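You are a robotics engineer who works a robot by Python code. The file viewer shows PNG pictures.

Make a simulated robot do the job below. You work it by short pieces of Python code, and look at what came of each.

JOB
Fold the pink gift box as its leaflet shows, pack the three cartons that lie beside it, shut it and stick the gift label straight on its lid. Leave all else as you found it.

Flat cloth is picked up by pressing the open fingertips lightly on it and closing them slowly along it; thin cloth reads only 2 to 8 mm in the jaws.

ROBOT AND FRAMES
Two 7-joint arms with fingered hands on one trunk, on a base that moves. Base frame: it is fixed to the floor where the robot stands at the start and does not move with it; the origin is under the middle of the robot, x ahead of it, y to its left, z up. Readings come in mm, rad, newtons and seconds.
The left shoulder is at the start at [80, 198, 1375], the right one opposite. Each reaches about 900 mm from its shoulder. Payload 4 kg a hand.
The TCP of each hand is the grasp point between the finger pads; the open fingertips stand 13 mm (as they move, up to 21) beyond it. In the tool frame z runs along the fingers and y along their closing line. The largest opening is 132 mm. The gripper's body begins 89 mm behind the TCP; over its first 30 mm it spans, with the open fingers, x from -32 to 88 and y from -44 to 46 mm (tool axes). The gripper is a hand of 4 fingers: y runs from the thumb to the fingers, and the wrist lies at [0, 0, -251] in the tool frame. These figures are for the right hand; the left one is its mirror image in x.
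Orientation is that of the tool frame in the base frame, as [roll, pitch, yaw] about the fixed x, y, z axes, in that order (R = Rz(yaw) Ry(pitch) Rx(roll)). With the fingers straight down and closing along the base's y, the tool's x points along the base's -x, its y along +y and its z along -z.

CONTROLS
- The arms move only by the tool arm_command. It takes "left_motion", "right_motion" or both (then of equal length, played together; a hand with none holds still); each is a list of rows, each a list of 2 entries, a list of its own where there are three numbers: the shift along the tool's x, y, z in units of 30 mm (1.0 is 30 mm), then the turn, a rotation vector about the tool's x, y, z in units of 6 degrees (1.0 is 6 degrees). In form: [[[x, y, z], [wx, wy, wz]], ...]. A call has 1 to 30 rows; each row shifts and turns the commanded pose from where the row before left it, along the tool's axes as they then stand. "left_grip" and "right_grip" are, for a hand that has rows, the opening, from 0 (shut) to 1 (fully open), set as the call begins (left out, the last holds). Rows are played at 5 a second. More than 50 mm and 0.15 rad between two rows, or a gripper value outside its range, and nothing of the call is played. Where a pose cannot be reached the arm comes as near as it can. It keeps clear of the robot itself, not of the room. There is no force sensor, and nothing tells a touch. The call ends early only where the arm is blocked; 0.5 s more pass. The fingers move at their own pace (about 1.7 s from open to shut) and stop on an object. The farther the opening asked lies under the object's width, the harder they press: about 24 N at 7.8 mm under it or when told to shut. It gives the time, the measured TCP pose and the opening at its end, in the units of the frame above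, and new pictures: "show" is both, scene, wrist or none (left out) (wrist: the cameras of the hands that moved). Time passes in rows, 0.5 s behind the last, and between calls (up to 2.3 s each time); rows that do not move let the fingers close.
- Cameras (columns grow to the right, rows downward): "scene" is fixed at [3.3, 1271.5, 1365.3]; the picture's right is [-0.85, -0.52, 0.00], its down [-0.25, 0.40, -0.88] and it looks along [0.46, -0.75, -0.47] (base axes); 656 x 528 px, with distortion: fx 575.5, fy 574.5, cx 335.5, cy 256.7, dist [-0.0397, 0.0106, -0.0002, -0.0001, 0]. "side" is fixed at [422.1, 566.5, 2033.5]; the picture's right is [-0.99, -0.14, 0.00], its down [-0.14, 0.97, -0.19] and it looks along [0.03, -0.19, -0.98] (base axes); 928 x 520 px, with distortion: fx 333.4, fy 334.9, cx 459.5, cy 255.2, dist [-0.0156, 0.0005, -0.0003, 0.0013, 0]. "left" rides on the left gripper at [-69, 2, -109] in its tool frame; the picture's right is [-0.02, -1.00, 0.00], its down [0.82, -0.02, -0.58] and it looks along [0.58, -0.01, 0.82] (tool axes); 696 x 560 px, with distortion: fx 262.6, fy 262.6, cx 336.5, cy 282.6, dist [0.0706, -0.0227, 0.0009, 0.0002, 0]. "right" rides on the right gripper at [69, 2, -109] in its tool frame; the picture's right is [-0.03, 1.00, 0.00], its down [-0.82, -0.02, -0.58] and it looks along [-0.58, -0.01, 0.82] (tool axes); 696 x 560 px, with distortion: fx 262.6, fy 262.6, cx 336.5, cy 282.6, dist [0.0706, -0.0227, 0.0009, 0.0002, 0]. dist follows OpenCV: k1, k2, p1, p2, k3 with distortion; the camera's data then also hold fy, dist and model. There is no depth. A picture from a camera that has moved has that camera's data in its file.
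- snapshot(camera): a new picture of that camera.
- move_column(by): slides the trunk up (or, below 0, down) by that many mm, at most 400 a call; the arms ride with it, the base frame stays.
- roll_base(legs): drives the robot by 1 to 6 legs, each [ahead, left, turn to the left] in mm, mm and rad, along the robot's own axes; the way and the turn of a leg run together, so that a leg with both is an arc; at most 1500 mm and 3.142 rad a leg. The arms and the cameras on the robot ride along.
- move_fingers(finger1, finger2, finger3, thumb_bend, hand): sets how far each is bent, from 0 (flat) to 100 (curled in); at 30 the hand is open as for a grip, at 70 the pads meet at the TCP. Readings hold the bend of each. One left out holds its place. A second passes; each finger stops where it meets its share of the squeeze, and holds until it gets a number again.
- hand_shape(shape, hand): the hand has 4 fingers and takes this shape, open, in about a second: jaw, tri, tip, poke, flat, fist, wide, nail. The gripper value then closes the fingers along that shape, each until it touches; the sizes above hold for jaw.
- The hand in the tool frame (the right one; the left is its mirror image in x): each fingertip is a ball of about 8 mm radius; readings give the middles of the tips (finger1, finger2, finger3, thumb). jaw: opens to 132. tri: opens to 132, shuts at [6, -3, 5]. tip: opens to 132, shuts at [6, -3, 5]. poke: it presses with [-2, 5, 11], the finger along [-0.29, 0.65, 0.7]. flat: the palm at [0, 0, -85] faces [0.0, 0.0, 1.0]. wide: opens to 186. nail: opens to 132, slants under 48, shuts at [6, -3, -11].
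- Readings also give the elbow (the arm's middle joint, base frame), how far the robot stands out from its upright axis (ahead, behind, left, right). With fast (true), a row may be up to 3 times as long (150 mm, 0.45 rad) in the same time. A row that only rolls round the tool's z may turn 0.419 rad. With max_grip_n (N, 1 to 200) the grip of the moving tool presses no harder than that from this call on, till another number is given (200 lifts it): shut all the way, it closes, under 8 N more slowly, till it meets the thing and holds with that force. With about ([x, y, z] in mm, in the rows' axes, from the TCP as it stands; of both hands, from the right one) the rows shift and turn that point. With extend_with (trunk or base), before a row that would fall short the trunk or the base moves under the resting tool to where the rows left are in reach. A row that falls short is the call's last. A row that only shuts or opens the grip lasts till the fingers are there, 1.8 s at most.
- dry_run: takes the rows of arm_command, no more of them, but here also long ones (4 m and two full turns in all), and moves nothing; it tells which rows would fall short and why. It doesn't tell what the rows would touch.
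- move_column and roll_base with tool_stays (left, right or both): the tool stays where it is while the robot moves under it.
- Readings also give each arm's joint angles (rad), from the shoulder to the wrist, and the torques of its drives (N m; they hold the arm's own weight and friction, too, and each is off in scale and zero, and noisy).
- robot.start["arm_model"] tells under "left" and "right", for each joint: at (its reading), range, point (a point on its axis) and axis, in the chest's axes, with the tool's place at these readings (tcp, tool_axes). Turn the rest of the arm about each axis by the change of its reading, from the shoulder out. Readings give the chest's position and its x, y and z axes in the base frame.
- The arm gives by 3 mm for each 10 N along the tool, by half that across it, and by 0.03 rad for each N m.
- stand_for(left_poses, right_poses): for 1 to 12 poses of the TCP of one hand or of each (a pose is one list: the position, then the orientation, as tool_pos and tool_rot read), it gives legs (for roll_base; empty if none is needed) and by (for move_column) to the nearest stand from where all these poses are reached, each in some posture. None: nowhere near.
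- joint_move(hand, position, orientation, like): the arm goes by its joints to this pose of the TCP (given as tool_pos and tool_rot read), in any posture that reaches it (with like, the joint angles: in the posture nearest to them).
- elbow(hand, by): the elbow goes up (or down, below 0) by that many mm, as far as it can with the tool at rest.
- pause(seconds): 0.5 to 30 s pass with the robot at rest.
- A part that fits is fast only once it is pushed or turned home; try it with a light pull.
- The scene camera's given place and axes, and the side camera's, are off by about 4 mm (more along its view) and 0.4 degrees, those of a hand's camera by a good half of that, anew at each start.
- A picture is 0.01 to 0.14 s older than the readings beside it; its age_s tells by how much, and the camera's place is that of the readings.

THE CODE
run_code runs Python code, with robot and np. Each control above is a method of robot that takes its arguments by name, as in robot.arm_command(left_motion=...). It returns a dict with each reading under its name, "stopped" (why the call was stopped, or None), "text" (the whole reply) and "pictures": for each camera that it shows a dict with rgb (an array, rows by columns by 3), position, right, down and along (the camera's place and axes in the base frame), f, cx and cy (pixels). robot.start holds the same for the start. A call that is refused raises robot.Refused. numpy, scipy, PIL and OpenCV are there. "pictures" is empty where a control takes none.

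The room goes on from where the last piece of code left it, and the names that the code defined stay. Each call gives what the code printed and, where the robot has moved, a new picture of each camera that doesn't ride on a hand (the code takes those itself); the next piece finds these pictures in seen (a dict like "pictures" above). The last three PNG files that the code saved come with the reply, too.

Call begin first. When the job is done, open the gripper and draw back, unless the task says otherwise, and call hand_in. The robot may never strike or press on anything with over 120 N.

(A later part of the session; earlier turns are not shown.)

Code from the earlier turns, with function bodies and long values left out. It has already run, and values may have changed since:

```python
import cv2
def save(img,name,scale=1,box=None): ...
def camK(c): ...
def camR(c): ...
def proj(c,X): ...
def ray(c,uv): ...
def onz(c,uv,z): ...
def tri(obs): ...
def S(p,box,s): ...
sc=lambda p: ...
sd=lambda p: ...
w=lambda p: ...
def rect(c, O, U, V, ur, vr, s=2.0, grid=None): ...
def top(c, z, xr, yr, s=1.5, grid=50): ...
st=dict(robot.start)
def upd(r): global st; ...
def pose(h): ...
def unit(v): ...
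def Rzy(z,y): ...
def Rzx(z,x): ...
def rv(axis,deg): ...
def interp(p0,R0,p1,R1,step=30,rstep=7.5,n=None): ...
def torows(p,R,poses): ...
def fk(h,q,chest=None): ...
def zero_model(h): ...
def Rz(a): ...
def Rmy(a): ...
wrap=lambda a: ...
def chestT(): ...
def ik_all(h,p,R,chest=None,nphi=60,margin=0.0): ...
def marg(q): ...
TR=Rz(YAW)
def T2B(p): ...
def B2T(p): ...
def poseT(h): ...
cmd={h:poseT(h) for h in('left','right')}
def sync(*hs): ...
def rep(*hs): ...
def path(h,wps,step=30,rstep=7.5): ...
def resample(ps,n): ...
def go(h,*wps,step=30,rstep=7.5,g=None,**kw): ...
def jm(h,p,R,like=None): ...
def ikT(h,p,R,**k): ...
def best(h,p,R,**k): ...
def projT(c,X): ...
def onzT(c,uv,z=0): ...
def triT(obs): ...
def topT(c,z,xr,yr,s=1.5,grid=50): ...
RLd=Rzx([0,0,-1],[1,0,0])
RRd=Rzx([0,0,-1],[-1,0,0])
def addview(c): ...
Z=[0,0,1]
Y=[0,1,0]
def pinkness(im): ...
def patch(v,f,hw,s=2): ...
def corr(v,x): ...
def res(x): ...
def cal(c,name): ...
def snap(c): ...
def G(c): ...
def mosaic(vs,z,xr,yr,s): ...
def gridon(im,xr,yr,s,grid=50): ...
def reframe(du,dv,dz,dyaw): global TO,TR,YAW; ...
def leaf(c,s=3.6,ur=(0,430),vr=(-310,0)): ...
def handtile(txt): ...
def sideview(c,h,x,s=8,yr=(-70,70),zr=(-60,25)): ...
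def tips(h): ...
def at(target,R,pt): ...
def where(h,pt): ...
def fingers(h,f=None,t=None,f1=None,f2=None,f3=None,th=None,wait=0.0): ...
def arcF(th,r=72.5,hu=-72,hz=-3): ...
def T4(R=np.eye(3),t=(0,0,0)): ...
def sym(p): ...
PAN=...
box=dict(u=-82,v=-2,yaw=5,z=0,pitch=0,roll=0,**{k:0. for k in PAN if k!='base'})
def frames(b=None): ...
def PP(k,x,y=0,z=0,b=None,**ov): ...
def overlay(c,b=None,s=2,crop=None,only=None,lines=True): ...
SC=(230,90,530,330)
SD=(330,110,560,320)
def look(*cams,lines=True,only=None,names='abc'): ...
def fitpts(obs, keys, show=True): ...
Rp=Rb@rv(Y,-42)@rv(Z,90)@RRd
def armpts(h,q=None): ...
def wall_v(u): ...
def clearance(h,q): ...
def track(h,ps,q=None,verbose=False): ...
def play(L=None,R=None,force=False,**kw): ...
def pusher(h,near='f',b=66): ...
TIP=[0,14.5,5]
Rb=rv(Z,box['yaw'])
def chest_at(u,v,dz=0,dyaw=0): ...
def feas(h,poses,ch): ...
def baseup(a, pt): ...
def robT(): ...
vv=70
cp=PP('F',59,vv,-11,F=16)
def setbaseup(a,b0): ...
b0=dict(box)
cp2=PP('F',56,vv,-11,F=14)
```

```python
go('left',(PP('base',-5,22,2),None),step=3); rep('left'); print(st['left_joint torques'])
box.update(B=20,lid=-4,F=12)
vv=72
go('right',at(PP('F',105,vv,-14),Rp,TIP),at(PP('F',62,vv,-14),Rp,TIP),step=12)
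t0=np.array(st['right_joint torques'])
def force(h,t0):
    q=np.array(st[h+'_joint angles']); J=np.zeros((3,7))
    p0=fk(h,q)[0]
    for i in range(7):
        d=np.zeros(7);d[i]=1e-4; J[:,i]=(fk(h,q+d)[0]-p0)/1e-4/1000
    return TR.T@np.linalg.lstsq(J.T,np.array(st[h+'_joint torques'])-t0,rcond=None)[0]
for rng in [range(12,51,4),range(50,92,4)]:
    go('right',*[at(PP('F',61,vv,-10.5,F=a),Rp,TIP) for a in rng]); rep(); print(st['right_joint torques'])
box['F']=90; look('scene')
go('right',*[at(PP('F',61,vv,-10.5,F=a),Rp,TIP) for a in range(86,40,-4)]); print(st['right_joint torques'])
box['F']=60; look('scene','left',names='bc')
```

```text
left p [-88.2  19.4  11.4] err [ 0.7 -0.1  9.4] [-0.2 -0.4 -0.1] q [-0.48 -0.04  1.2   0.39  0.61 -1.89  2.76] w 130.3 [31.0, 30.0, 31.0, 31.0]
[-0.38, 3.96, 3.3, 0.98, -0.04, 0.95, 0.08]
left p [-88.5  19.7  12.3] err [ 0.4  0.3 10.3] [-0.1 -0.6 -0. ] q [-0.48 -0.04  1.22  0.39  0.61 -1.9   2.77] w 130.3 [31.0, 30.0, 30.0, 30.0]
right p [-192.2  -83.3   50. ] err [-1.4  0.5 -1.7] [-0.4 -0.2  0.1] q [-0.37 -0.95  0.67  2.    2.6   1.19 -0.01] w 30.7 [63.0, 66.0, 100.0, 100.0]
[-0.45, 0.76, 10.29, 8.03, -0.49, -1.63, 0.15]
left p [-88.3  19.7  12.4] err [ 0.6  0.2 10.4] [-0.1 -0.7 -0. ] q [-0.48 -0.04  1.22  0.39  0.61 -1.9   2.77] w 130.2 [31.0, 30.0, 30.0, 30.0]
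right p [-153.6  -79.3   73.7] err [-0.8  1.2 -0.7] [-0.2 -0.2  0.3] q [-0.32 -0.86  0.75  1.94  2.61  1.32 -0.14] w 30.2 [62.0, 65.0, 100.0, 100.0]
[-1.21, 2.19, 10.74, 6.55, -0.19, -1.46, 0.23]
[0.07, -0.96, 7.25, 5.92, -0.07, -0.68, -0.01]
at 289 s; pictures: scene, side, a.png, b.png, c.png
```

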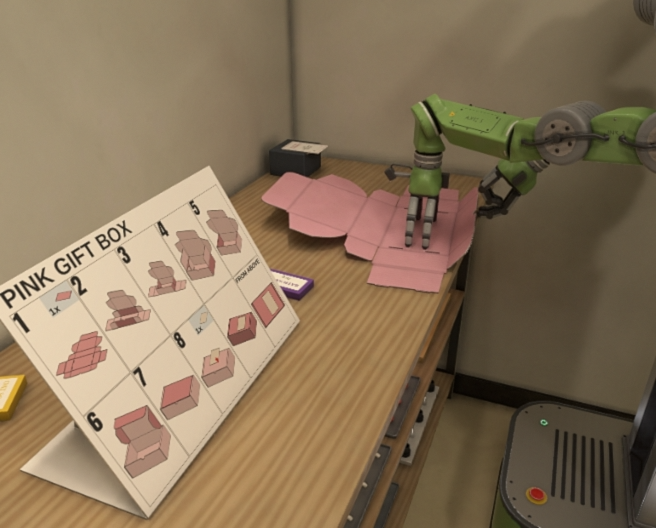

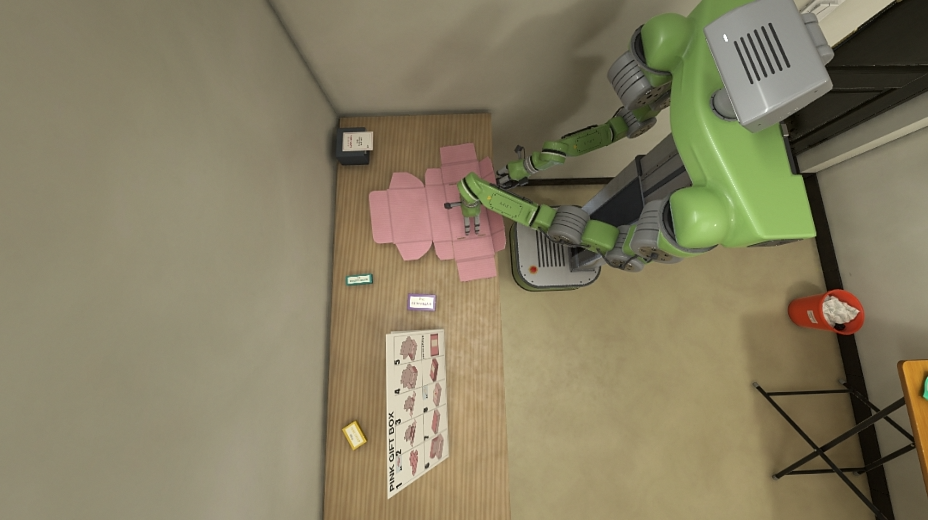

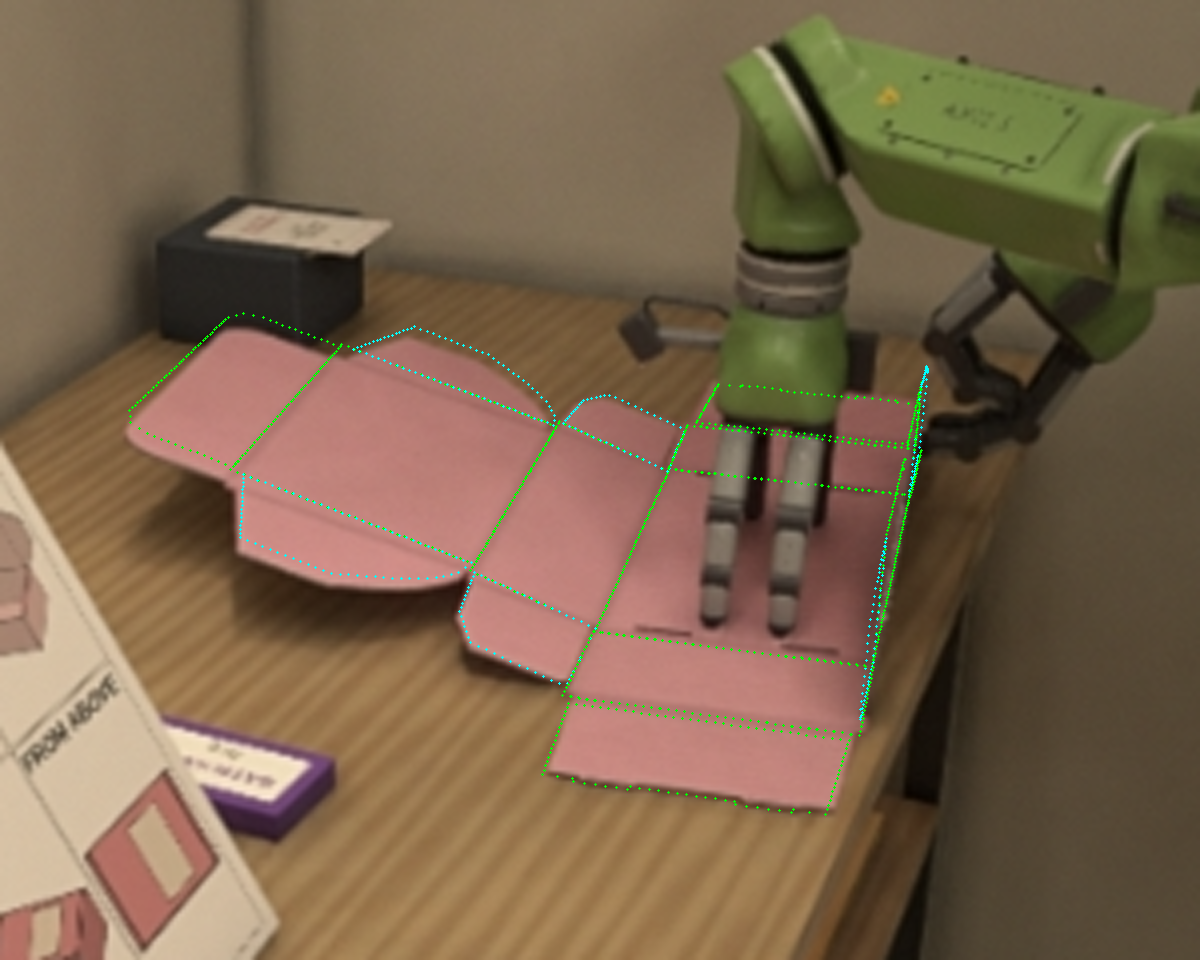

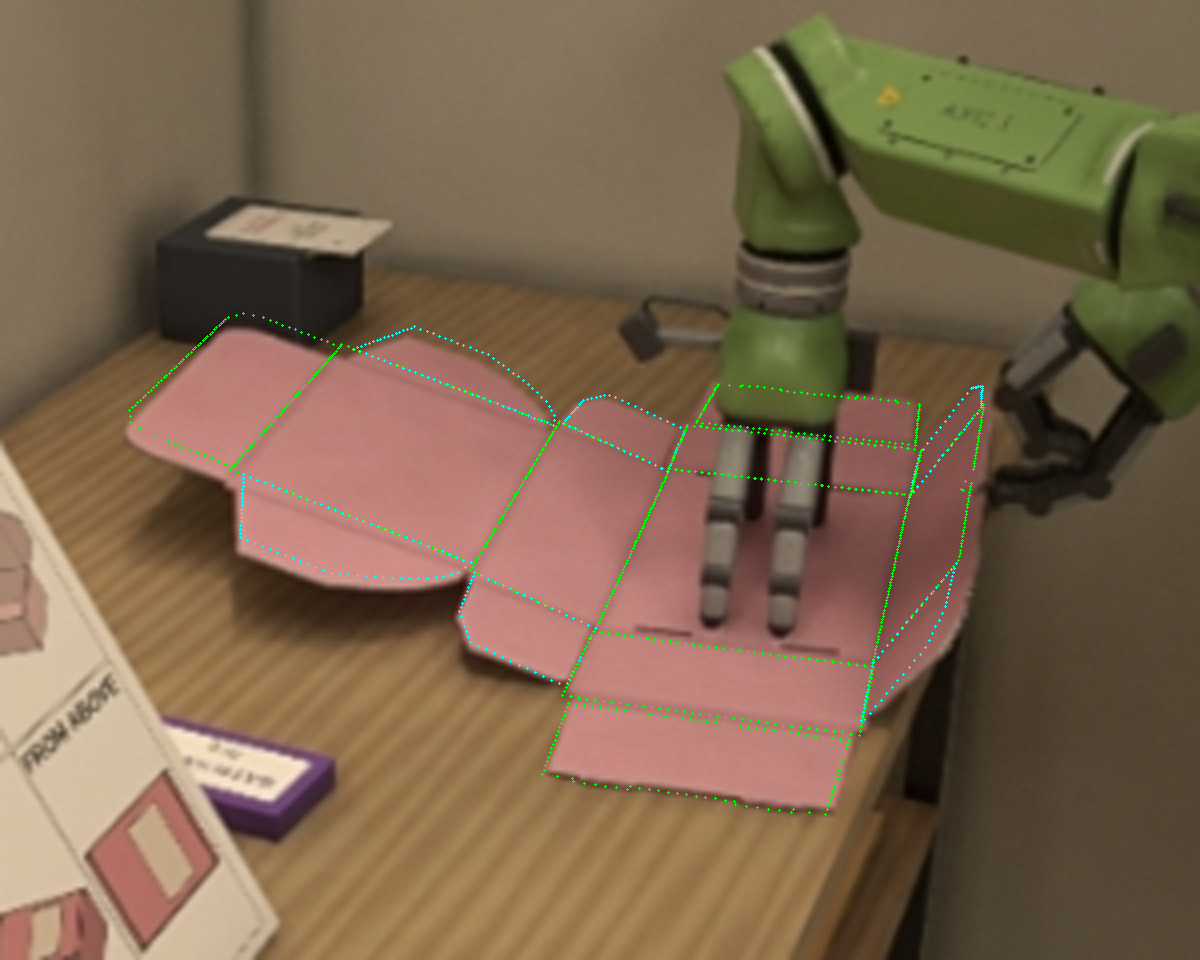

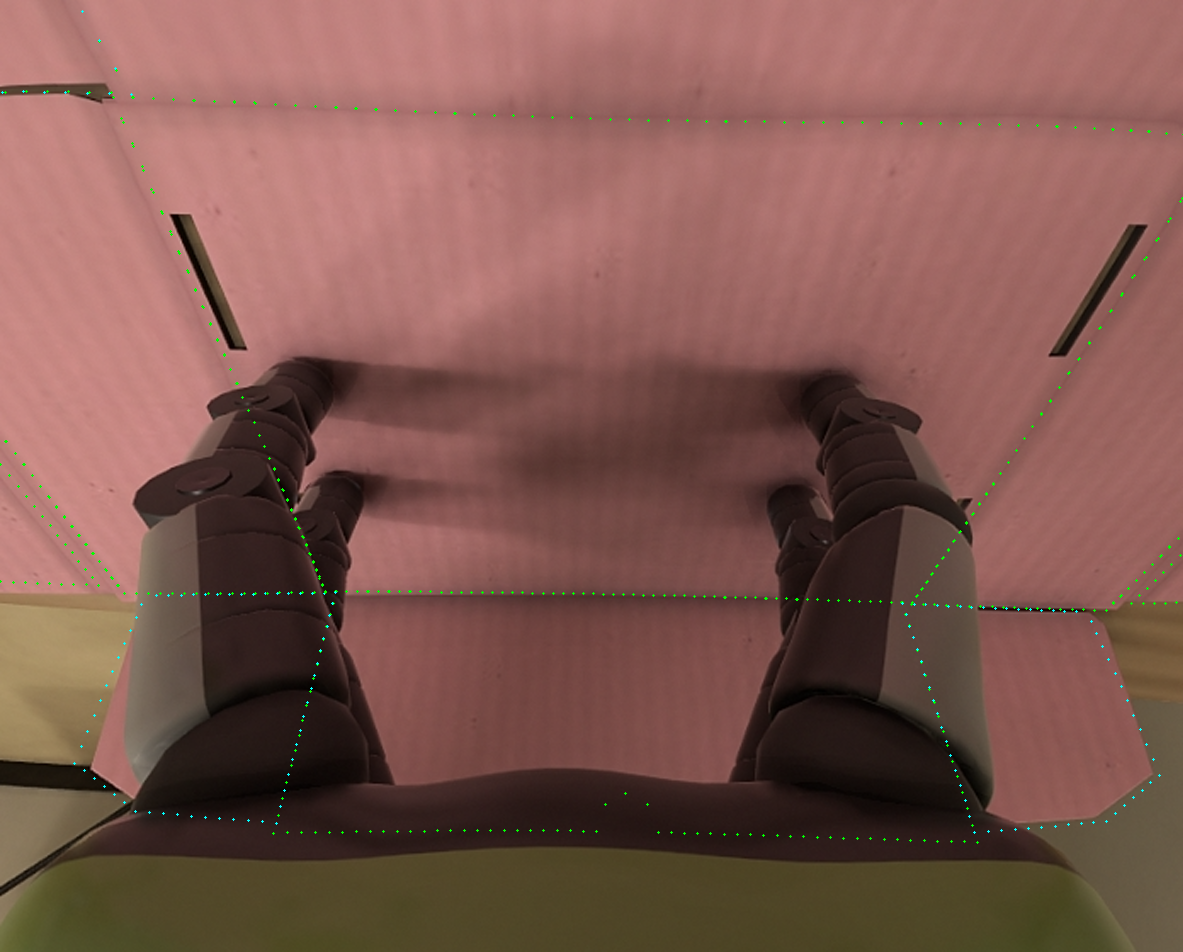

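```python
def fan(c,key,angles,pts,s=6,crop=None,name='a.png'):
    # pts: list of (panel,x,y) polyline; drawn for each angle
    U=[np.array([projT(c,PP(k,x,y,**{key:a}))[0] for k,x,y in pts]) for a in angles]
    if crop is None:
        A=np.vstack(U); lo=np.maximum(A.min(0)-25,0).astype(int); hi=(A.max(0)+25).astype(int); crop=(*lo,*hi)
    im=overlay(c,s=s,crop=crop,lines=False)
    for a,u in zip(angles,U):
        for x,y in (u-crop[:2]+.5)*s-.5: cv2.circle(im,(int(x),int(y)),2,(0,255,0),-1)
        x,y=(u[0]-crop[:2]+.5)*s; cv2.putText(im,str(a),(int(x)+3,int(y)+12),0,0.35,(255,255,0),1)
    if name: save(im,name)
    return im
Fp=[('F',75,-112.5),('F',75,112.5),('eFL',70,56),('eFL',45,69)]
crop=(420,170,500,280)
i1=fan(snap('scene'),'F',range(50,91,10),Fp,s=8,crop=crop,name=None)
go('right',*[at(PP('F',61,vv,-10.5,F=a),Rp,TIP) for a in range(46,92,4)])
t=[st['right_joint torques']]
for k in range(3): upd(robot.pause(seconds=10)); t.append(st['right_joint torques'])
print(np.array(t))
go('right',*[at(PP('F',61,vv,-10.5,F=a),Rp,TIP) for a in range(86,40,-4)])
i2=fan(snap('scene'),'F',range(50,91,10),Fp,s=8,crop=crop,name=None)
save(np.hstack([i1,i2]),'a.png')
```

```text
[[-0.58  1.88  9.87  6.44 -0.43 -1.39  0.19]
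 [-0.73  1.1   9.02  5.77 -0.35 -0.91  0.09]
 [-0.49  0.56  8.82  6.06 -0.19 -0.8   0.09]
 [-0.65  1.5   9.53  5.93 -0.28 -0.99  0.09]]
at 325 s; pictures: scene, side, a.png
```

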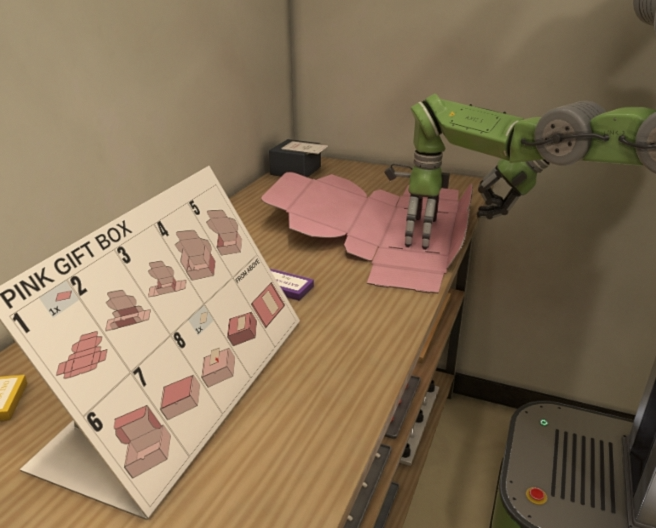

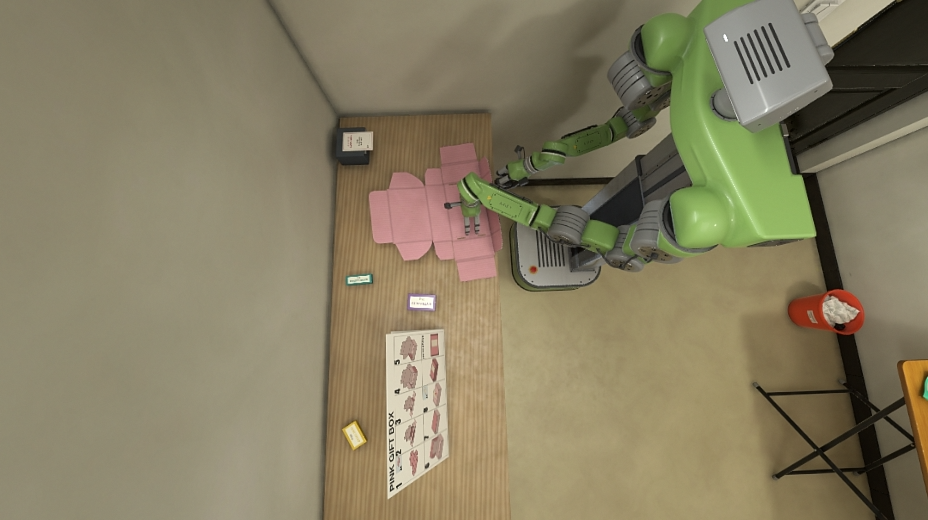

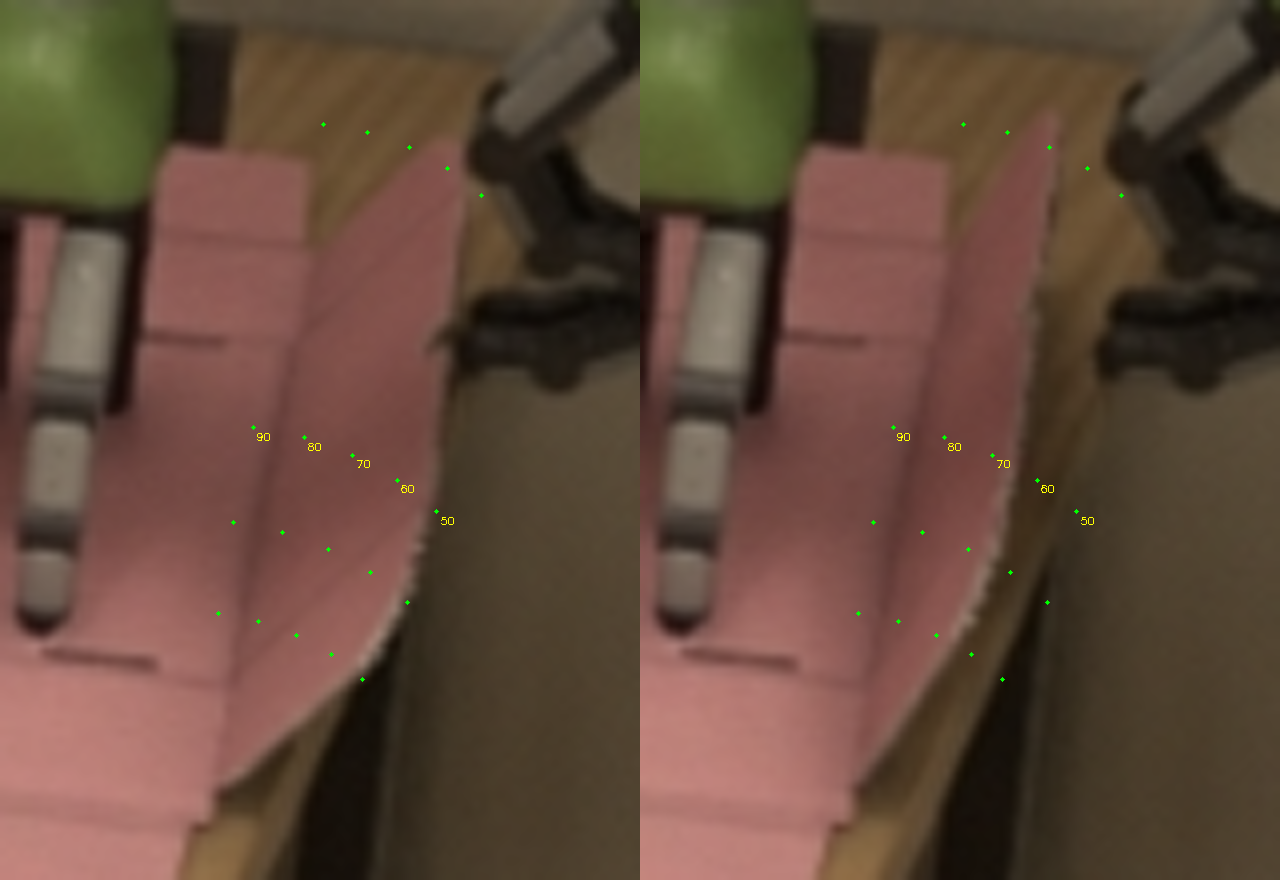

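```python
upd(robot.pause(seconds=30))
i1=fan(snap('scene'),'F',range(60,111,10),Fp,s=8,crop=crop,name=None)
go('right',*[at(PP('F',61,vv,-10.5,F=a),Rp,TIP) for a in range(46,107,4)])
i2=fan(snap('scene'),'F',range(60,111,10),Fp,s=8,crop=crop,name=None)
t=[st['right_joint torques']]
for k in range(3): upd(robot.pause(seconds=10)); t.append(st['right_joint torques'])
print(np.array(t)); rep()
go('right',*[at(PP('F',61,vv,-10.5,F=a),Rp,TIP) for a in range(102,60,-4)])
i3=fan(snap('scene'),'F',range(60,111,10),Fp,s=8,crop=crop,name=None)
save(np.hstack([i1,i2,i3]),'a.png')
```

```text
[[-0.42  2.52 10.22  6.08 -0.04 -1.27  0.08]
 [ 0.04  1.89 10.04  6.11 -0.25 -1.26  0.02]
 [-0.49  1.74  9.93  5.91 -0.15 -1.09  0.09]
 [-0.24  1.52  8.78  5.19 -0.12 -0.74  0.1 ]]
left p [-88.1  19.7  12.4] err [ 0.8  0.2 10.4] [-0.1 -0.7 -0. ] q [-0.48 -0.04  1.22  0.39  0.61 -1.9   2.77] w 130.2 [31.0, 30.0, 30.0, 30.0]
right p [-136.6  -78.3   74.4] err [-0.9  0.6 -0.5] [-0.2 -0.2 -0. ] q [-0.3  -0.79  0.75  1.9   2.62  1.34 -0.17] w 31.7 [63.0, 64.0, 100.0, 100.0]
at 392 s; pictures: scene, side, a.png
```

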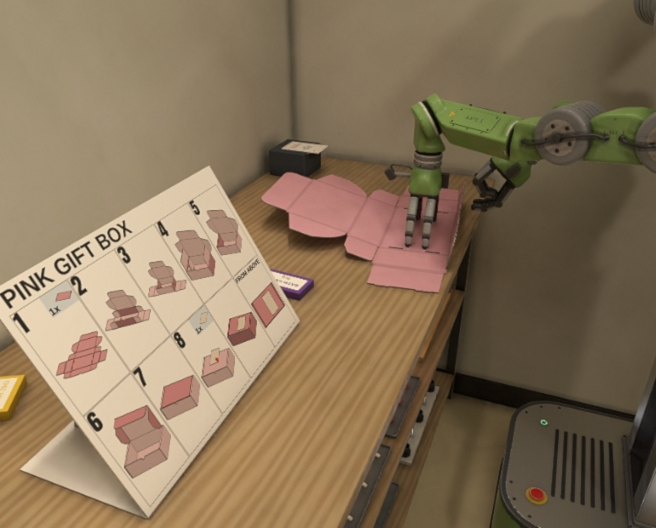

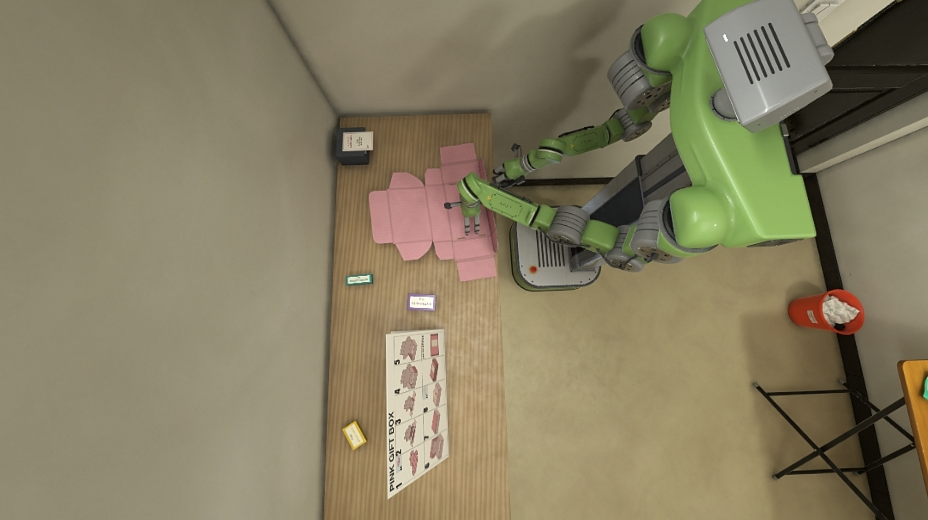

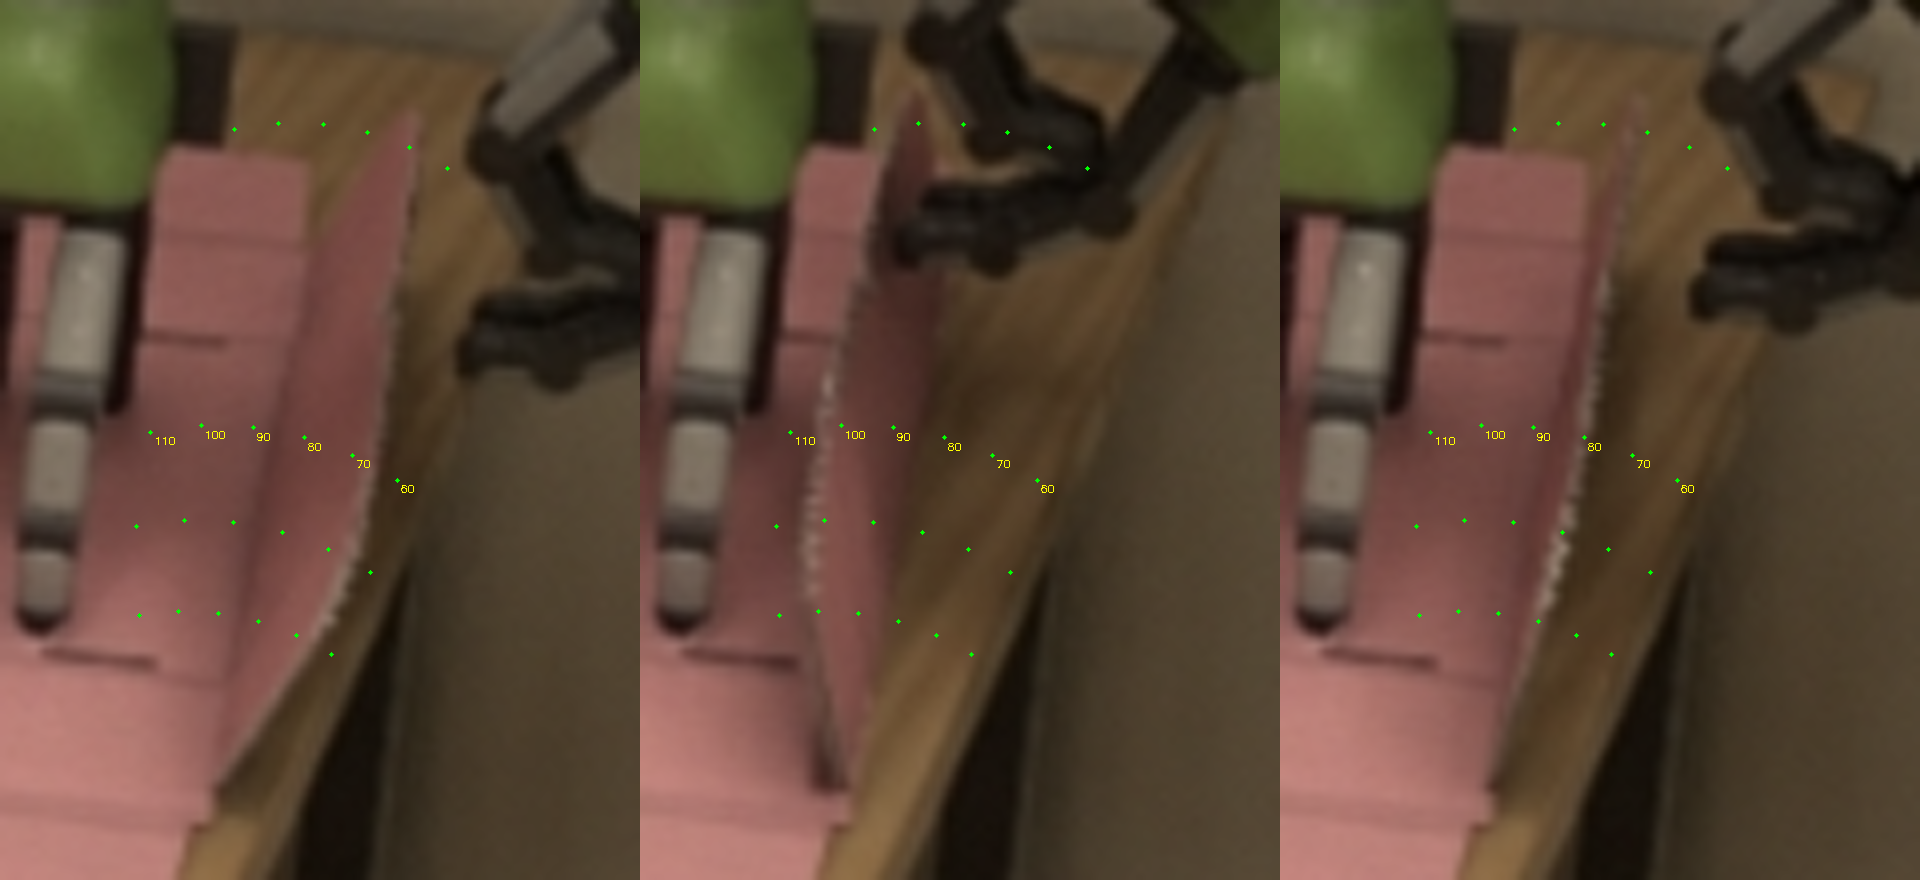

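```python
go('right',*[at(PP('F',61,vv,-10.5,F=a),Rp,TIP) for a in range(66,107,4)])
for k in range(2): upd(robot.pause(seconds=30))
go('right',*[at(PP('F',61,vv,-10.5,F=a),Rp,TIP) for a in range(102,60,-4)])
i3=fan(snap('scene'),'F',range(60,111,10),Fp,s=8,crop=crop,name='a.png')
```

```text
at 458 s; pictures: scene, side, a.png
```

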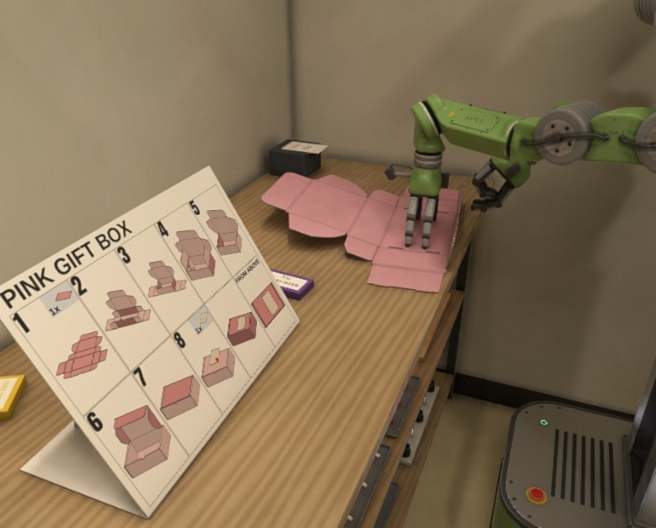

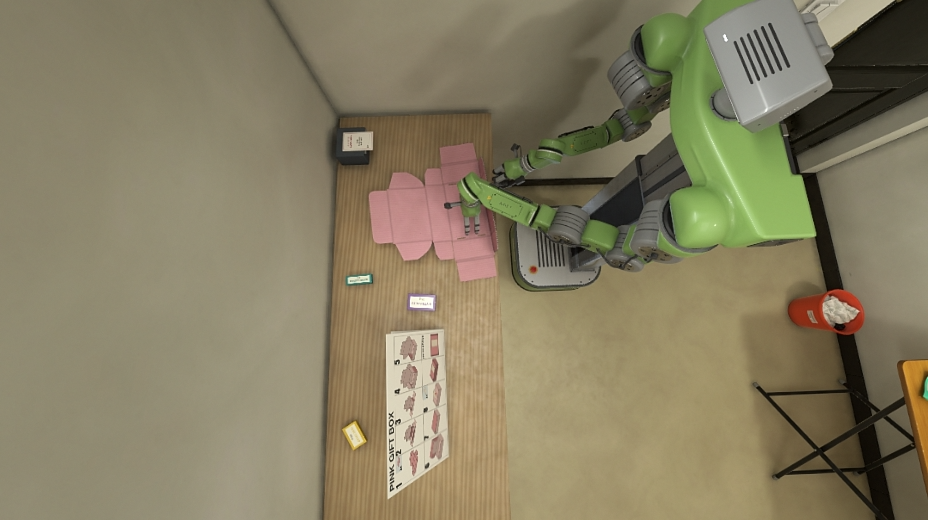

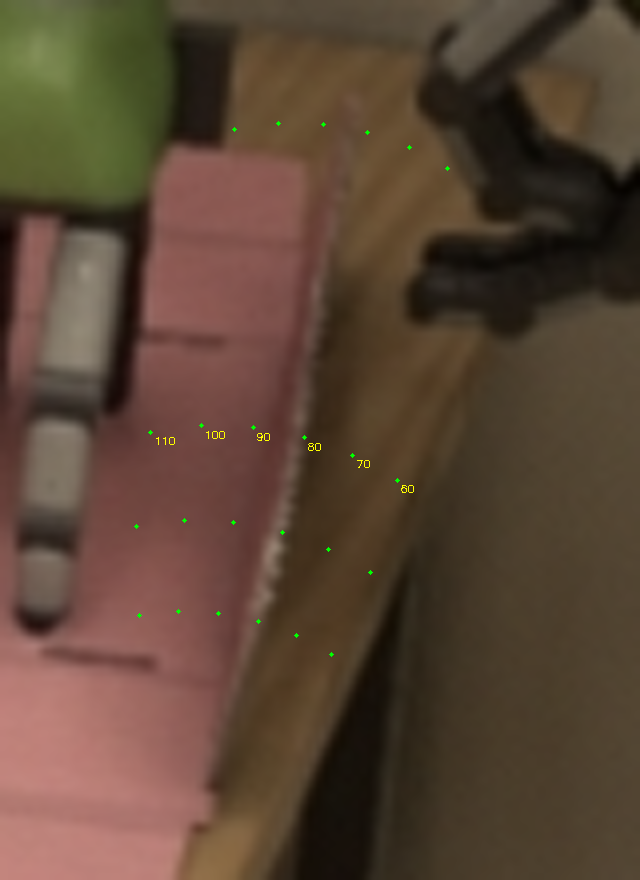

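```python
box.update(F=85,lid=-5)
from matplotlib.path import Path as MPath
```

```text
Traceback (most recent call last):
  File "code46", line 3, in <module>
    from matplotlib.path import Path as MPath
ModuleNotFoundError: No module named 'matplotlib'
at 458 s; pictures: none, as the robot has not moved
```

```python
box.update(F=85,lid=-5)
FB=np.array([0,15,30,40,50,60,70,80,90,100.])
FJ=np.array([[65,-53,89,-28,103.6,-13],[63,-51,80,-21,89.4,-3.5],[60,-49,70,-15,74,5],[61,-49,63,-15,57.5,5],[59,-48,53,-12,41,5],[51,-44,39,-11,25,5],[41,-41,24,-9,8,5],[35,-40,12,-14,-8,-9],[33,-40,3,-22,-18,-25.6],[31,-40,-4,-31,-22,-43.5]])
def fjoint(b): return np.array([np.interp(b,FB,FJ[:,i]) for i in range(6)]).reshape(3,2)
def ftip(h,i,b):
    m=1 if h=='right' else -1; sx=[1,-1,-1,1][i]*m; sy=[1,1,-1,-1][i]; t=fjoint(b)[2]; return np.array([18*sx,sy*t[0],t[1]])
def hand_sph(h,bends):
    m=1 if h=='right' else -1; Sx=[];lab=[]
    for i,b in enumerate(bends):
        sx=[1,-1,-1,1][i]*m; sy=[1,1,-1,-1][i]; J=np.vstack([[32,-88],fjoint(b)])
        for k,(r,n) in enumerate([(10.5,6),(9.5,5),(8.5,3)]):
            for t in np.linspace(0,1,n,endpoint=False):
                y,z=J[k]*(1-t)+J[k+1]*t; Sx.append([18*sx,sy*y,z,r]); lab.append(f'f{i}l{k}')
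        Sx.append([18*sx,sy*J[3,0],J[3,1],8]); lab.append(f'tip{i}')
    for x in(-20,0,20):
        for y in(-31,-10,10,31):
            for z in(-103,-123): Sx.append([x,y,z,16]); lab.append('palm')
    Sx+=[[-38*m,0,-115,12],[45*m,0,-120,10],[69*m,0,-114,20],[0,0,-160,38],[0,0,-190,42],[0,0,-225,55],[0,0,-255,62]]; lab+=['brk','cam','cam','neck','neck','wrist','wrist']
    return np.array(Sx,float),lab
def polydist(P2,poly):
    A=np.array(poly,float);B=np.roll(A,-1,0); d=B-A
    t=np.clip(((P2[:,None]-A)*d).sum(2)/(d*d).sum(1),0,1); D=np.linalg.norm(P2[:,None]-A-t[...,None]*d,axis=2).min(1)
    x,y=P2[:,0:1],P2[:,1:2]
    with np.errstate(all='ignore'): ins=(((A[:,1]>y)!=(B[:,1]>y))&(x<A[:,0]+(y-A[:,1])*d[:,0]/d[:,1])).sum(1)%2==1
    return np.where(ins,0,D)
def edge_u(v): return -190.5+0.0265*v
def handclear(h,p,R,bends,b=None,skip=(),n=4,other=None):
    Sx,lab=hand_sph(h,bends); W=Sx[:,:3]@R.T+p; r=Sx[:,3]; out=[]
    for k,M in frames(b).items():
        Lc=(W-M[:3,3])@M[:3,:3]; d=np.hypot(polydist(Lc[:,:2],PAN[k][3]),Lc[:,2]+1)-r-1
        for i in np.argsort(d):
            if (k,lab[i]) in skip or (k,lab[i][:3]) in skip or k in skip: continue
            out.append((round(float(d[i])),k,lab[i])); break
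    d=np.hypot(np.maximum(edge_u(W[:,1])-W[:,0],0),np.maximum(W[:,2]+2,0))-r; i=np.argmin(d)
    if 'table' not in skip: out.append((round(float(d[i])),'table',lab[i]))
    d=W[:,1]-wall_v(W[:,0])-r; i=np.argmin(d); out.append((round(float(d[i])),'wall',lab[i]))
    if other is not None:
        h2='left' if h=='right' else 'right'; S2,l2_=hand_sph(h2,other[2]); W2=S2[:,:3]@other[1].T+other[0]
        D=np.linalg.norm(W[:,None]-W2,axis=2)-r[:,None]-S2[:,3]; i,j=np.unravel_index(np.argmin(D),D.shape); out.append((round(float(D[i,j])),'other:'+l2_[j],lab[i]))
    return sorted(out)[:n]
print(handclear('right',*poseT('right'),[66,66,100,100],other=(*poseT('left'),[31]*4)))
print(handclear('left',*poseT('left'),[31]*4))
Rg=Rb@rv(Z,90)@RRd
print(handclear('right',PP('F',56,72,-1),Rg,[58]*4,other=(*poseT('left'),[31]*4)))
```

```text
[(22, 'F', 'tip1'), (30, 'eFR', 'tip0'), (41, 'table', 'f1l2'), (51, 'base', 'tip1')]
[(-1, 'base', 'tip1'), (1, 'table', 'tip1'), (16, 'oL', 'tip1'), (45, 'F', 'tip1')]
[(2, 'other:wrist', 'wrist'), (19, 'F', 'tip3'), (27, 'eFR', 'tip3'), (43, 'base', 'tip3')]
at 458 s; pictures: none, as the robot has not moved
```

```python
go('right',at(PP('F',70,vv,-60,F=70),Rp,TIP),([-220,-130,140],rv(Y,-15)@Rg),step=20)
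go('left',(PP('base',-5,22,30),None),step=4); go('left',(PP('base',10,22,100),None),step=8); go('left',(PP('base',10,22,170),None),([-100,230,170],rv(Z,100)@RLd),step=20)
upd(robot.hand_shape(shape='jaw',hand='right'))
def tipped(a,b0=None):
    b0=dict(b0 or box); h0=PP('B',0,0,b=b0); ax=rv(Z,b0['yaw'])@np.array([0,1,0.]); c=h0+rv(ax,a)@(np.array([b0['u'],b0['v'],0])-h0)
    return dict(b0,u=c[0],v=c[1],z=c[2],pitch=a)
bt=tipped(18); bt['lid']=-1
save(overlay(snap('scene'),bt,4,SC),'a.png'); save(overlay(snap('side'),bt,4.5,SD),'b.png')
```

```text
at 469 s; pictures: scene, side, a.png, b.png
```

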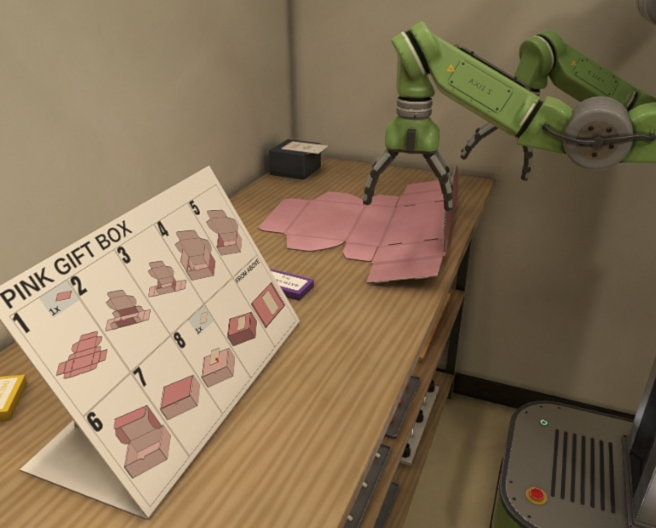

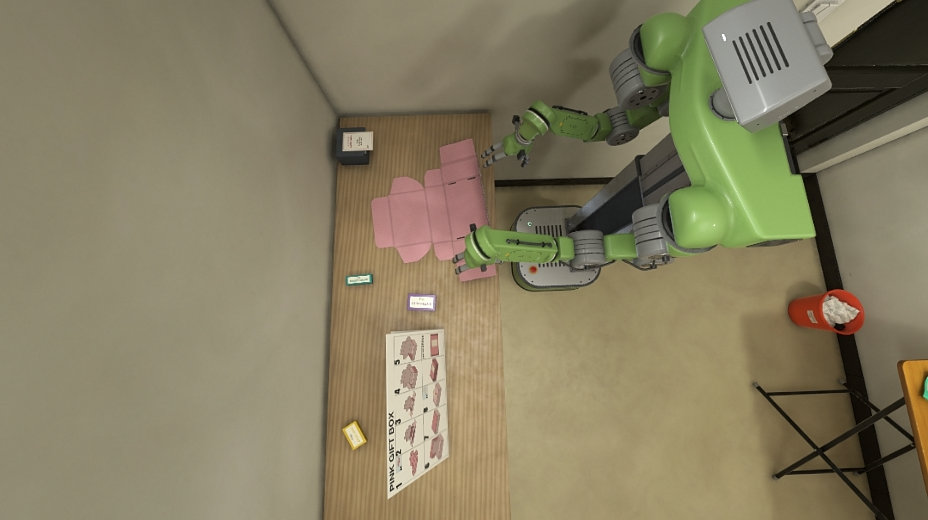

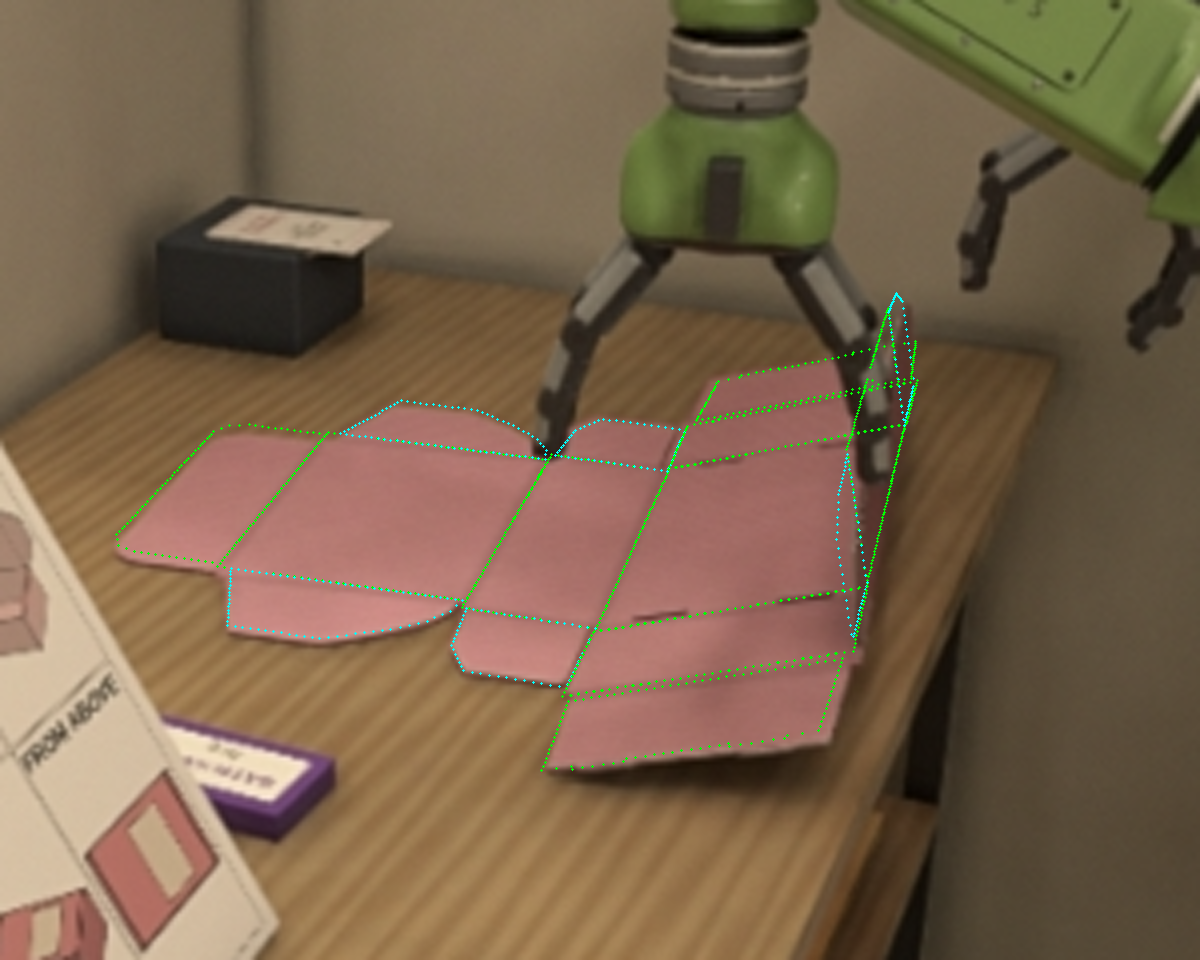

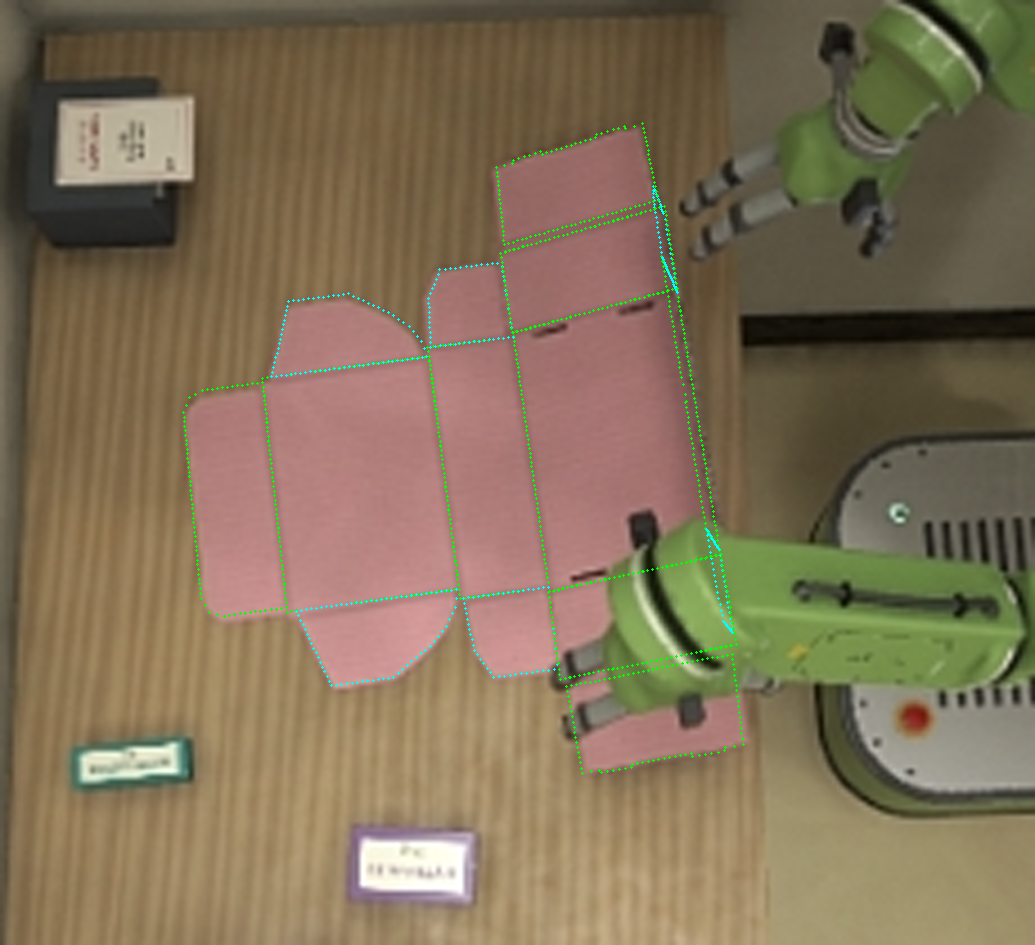

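```python
bt=tipped(16); 
Rg0=Rb@rv(Y,8)@rv(Z,90)@RRd
pg=PP('F',55,40,-1,b=bt); print(pg)
go('right',(pg-Rg0[:,2]*70,Rg0),g=0.35,step=20); 
go('right',(pg,Rg0),step=10); rep('right')
play(R=[cmd['right']]*2,rg=0.0,max_grip_n=20); play(R=[cmd['right']]*4); print(st['right_width'],st['right_fingertips'],st['right_bend'])
save(overlay(snap('right'),bt,1.7),'a.png')
ps=[(PP('F',55,40,-1,b=tipped(a)),Rb@rv(Y,a/2)@rv(Z,90)@RRd) for a in np.linspace(15,1,12)]
play(R=ps); rep('right'); look('scene','right',names='bc')
```

```text
[-137.32  -46.99   95.14]
right p [-137.1  -46.4   95.1] err [ 0.2  0.6 -0. ] [-0.1 -0.2 -0.2] q [-0.28 -0.33  1.42  0.74  2.11  2.58 -0.86] w 47.2 [56.0, 56.0, 56.0, 55.0]
0.7 [[18.8, 7.4, 5.1], [-17.9, 7.4, 3.8], [-17.7, -4.9, 4.1], [18.1, -5.3, 3.3]] [71.0, 71.0, 71.0, 70.0]
right p [-157.   -49.7   56.2] err [ 0.3 -1.  -1.2] [ 0.  -0.2 -0.1] q [-0.3  -0.51  1.28  1.08  2.27  2.35 -0.67] w 0.7 [71.0, 70.0, 71.0, 70.0]
at 480 s; pictures: scene, side, a.png, b.png, c.png
```

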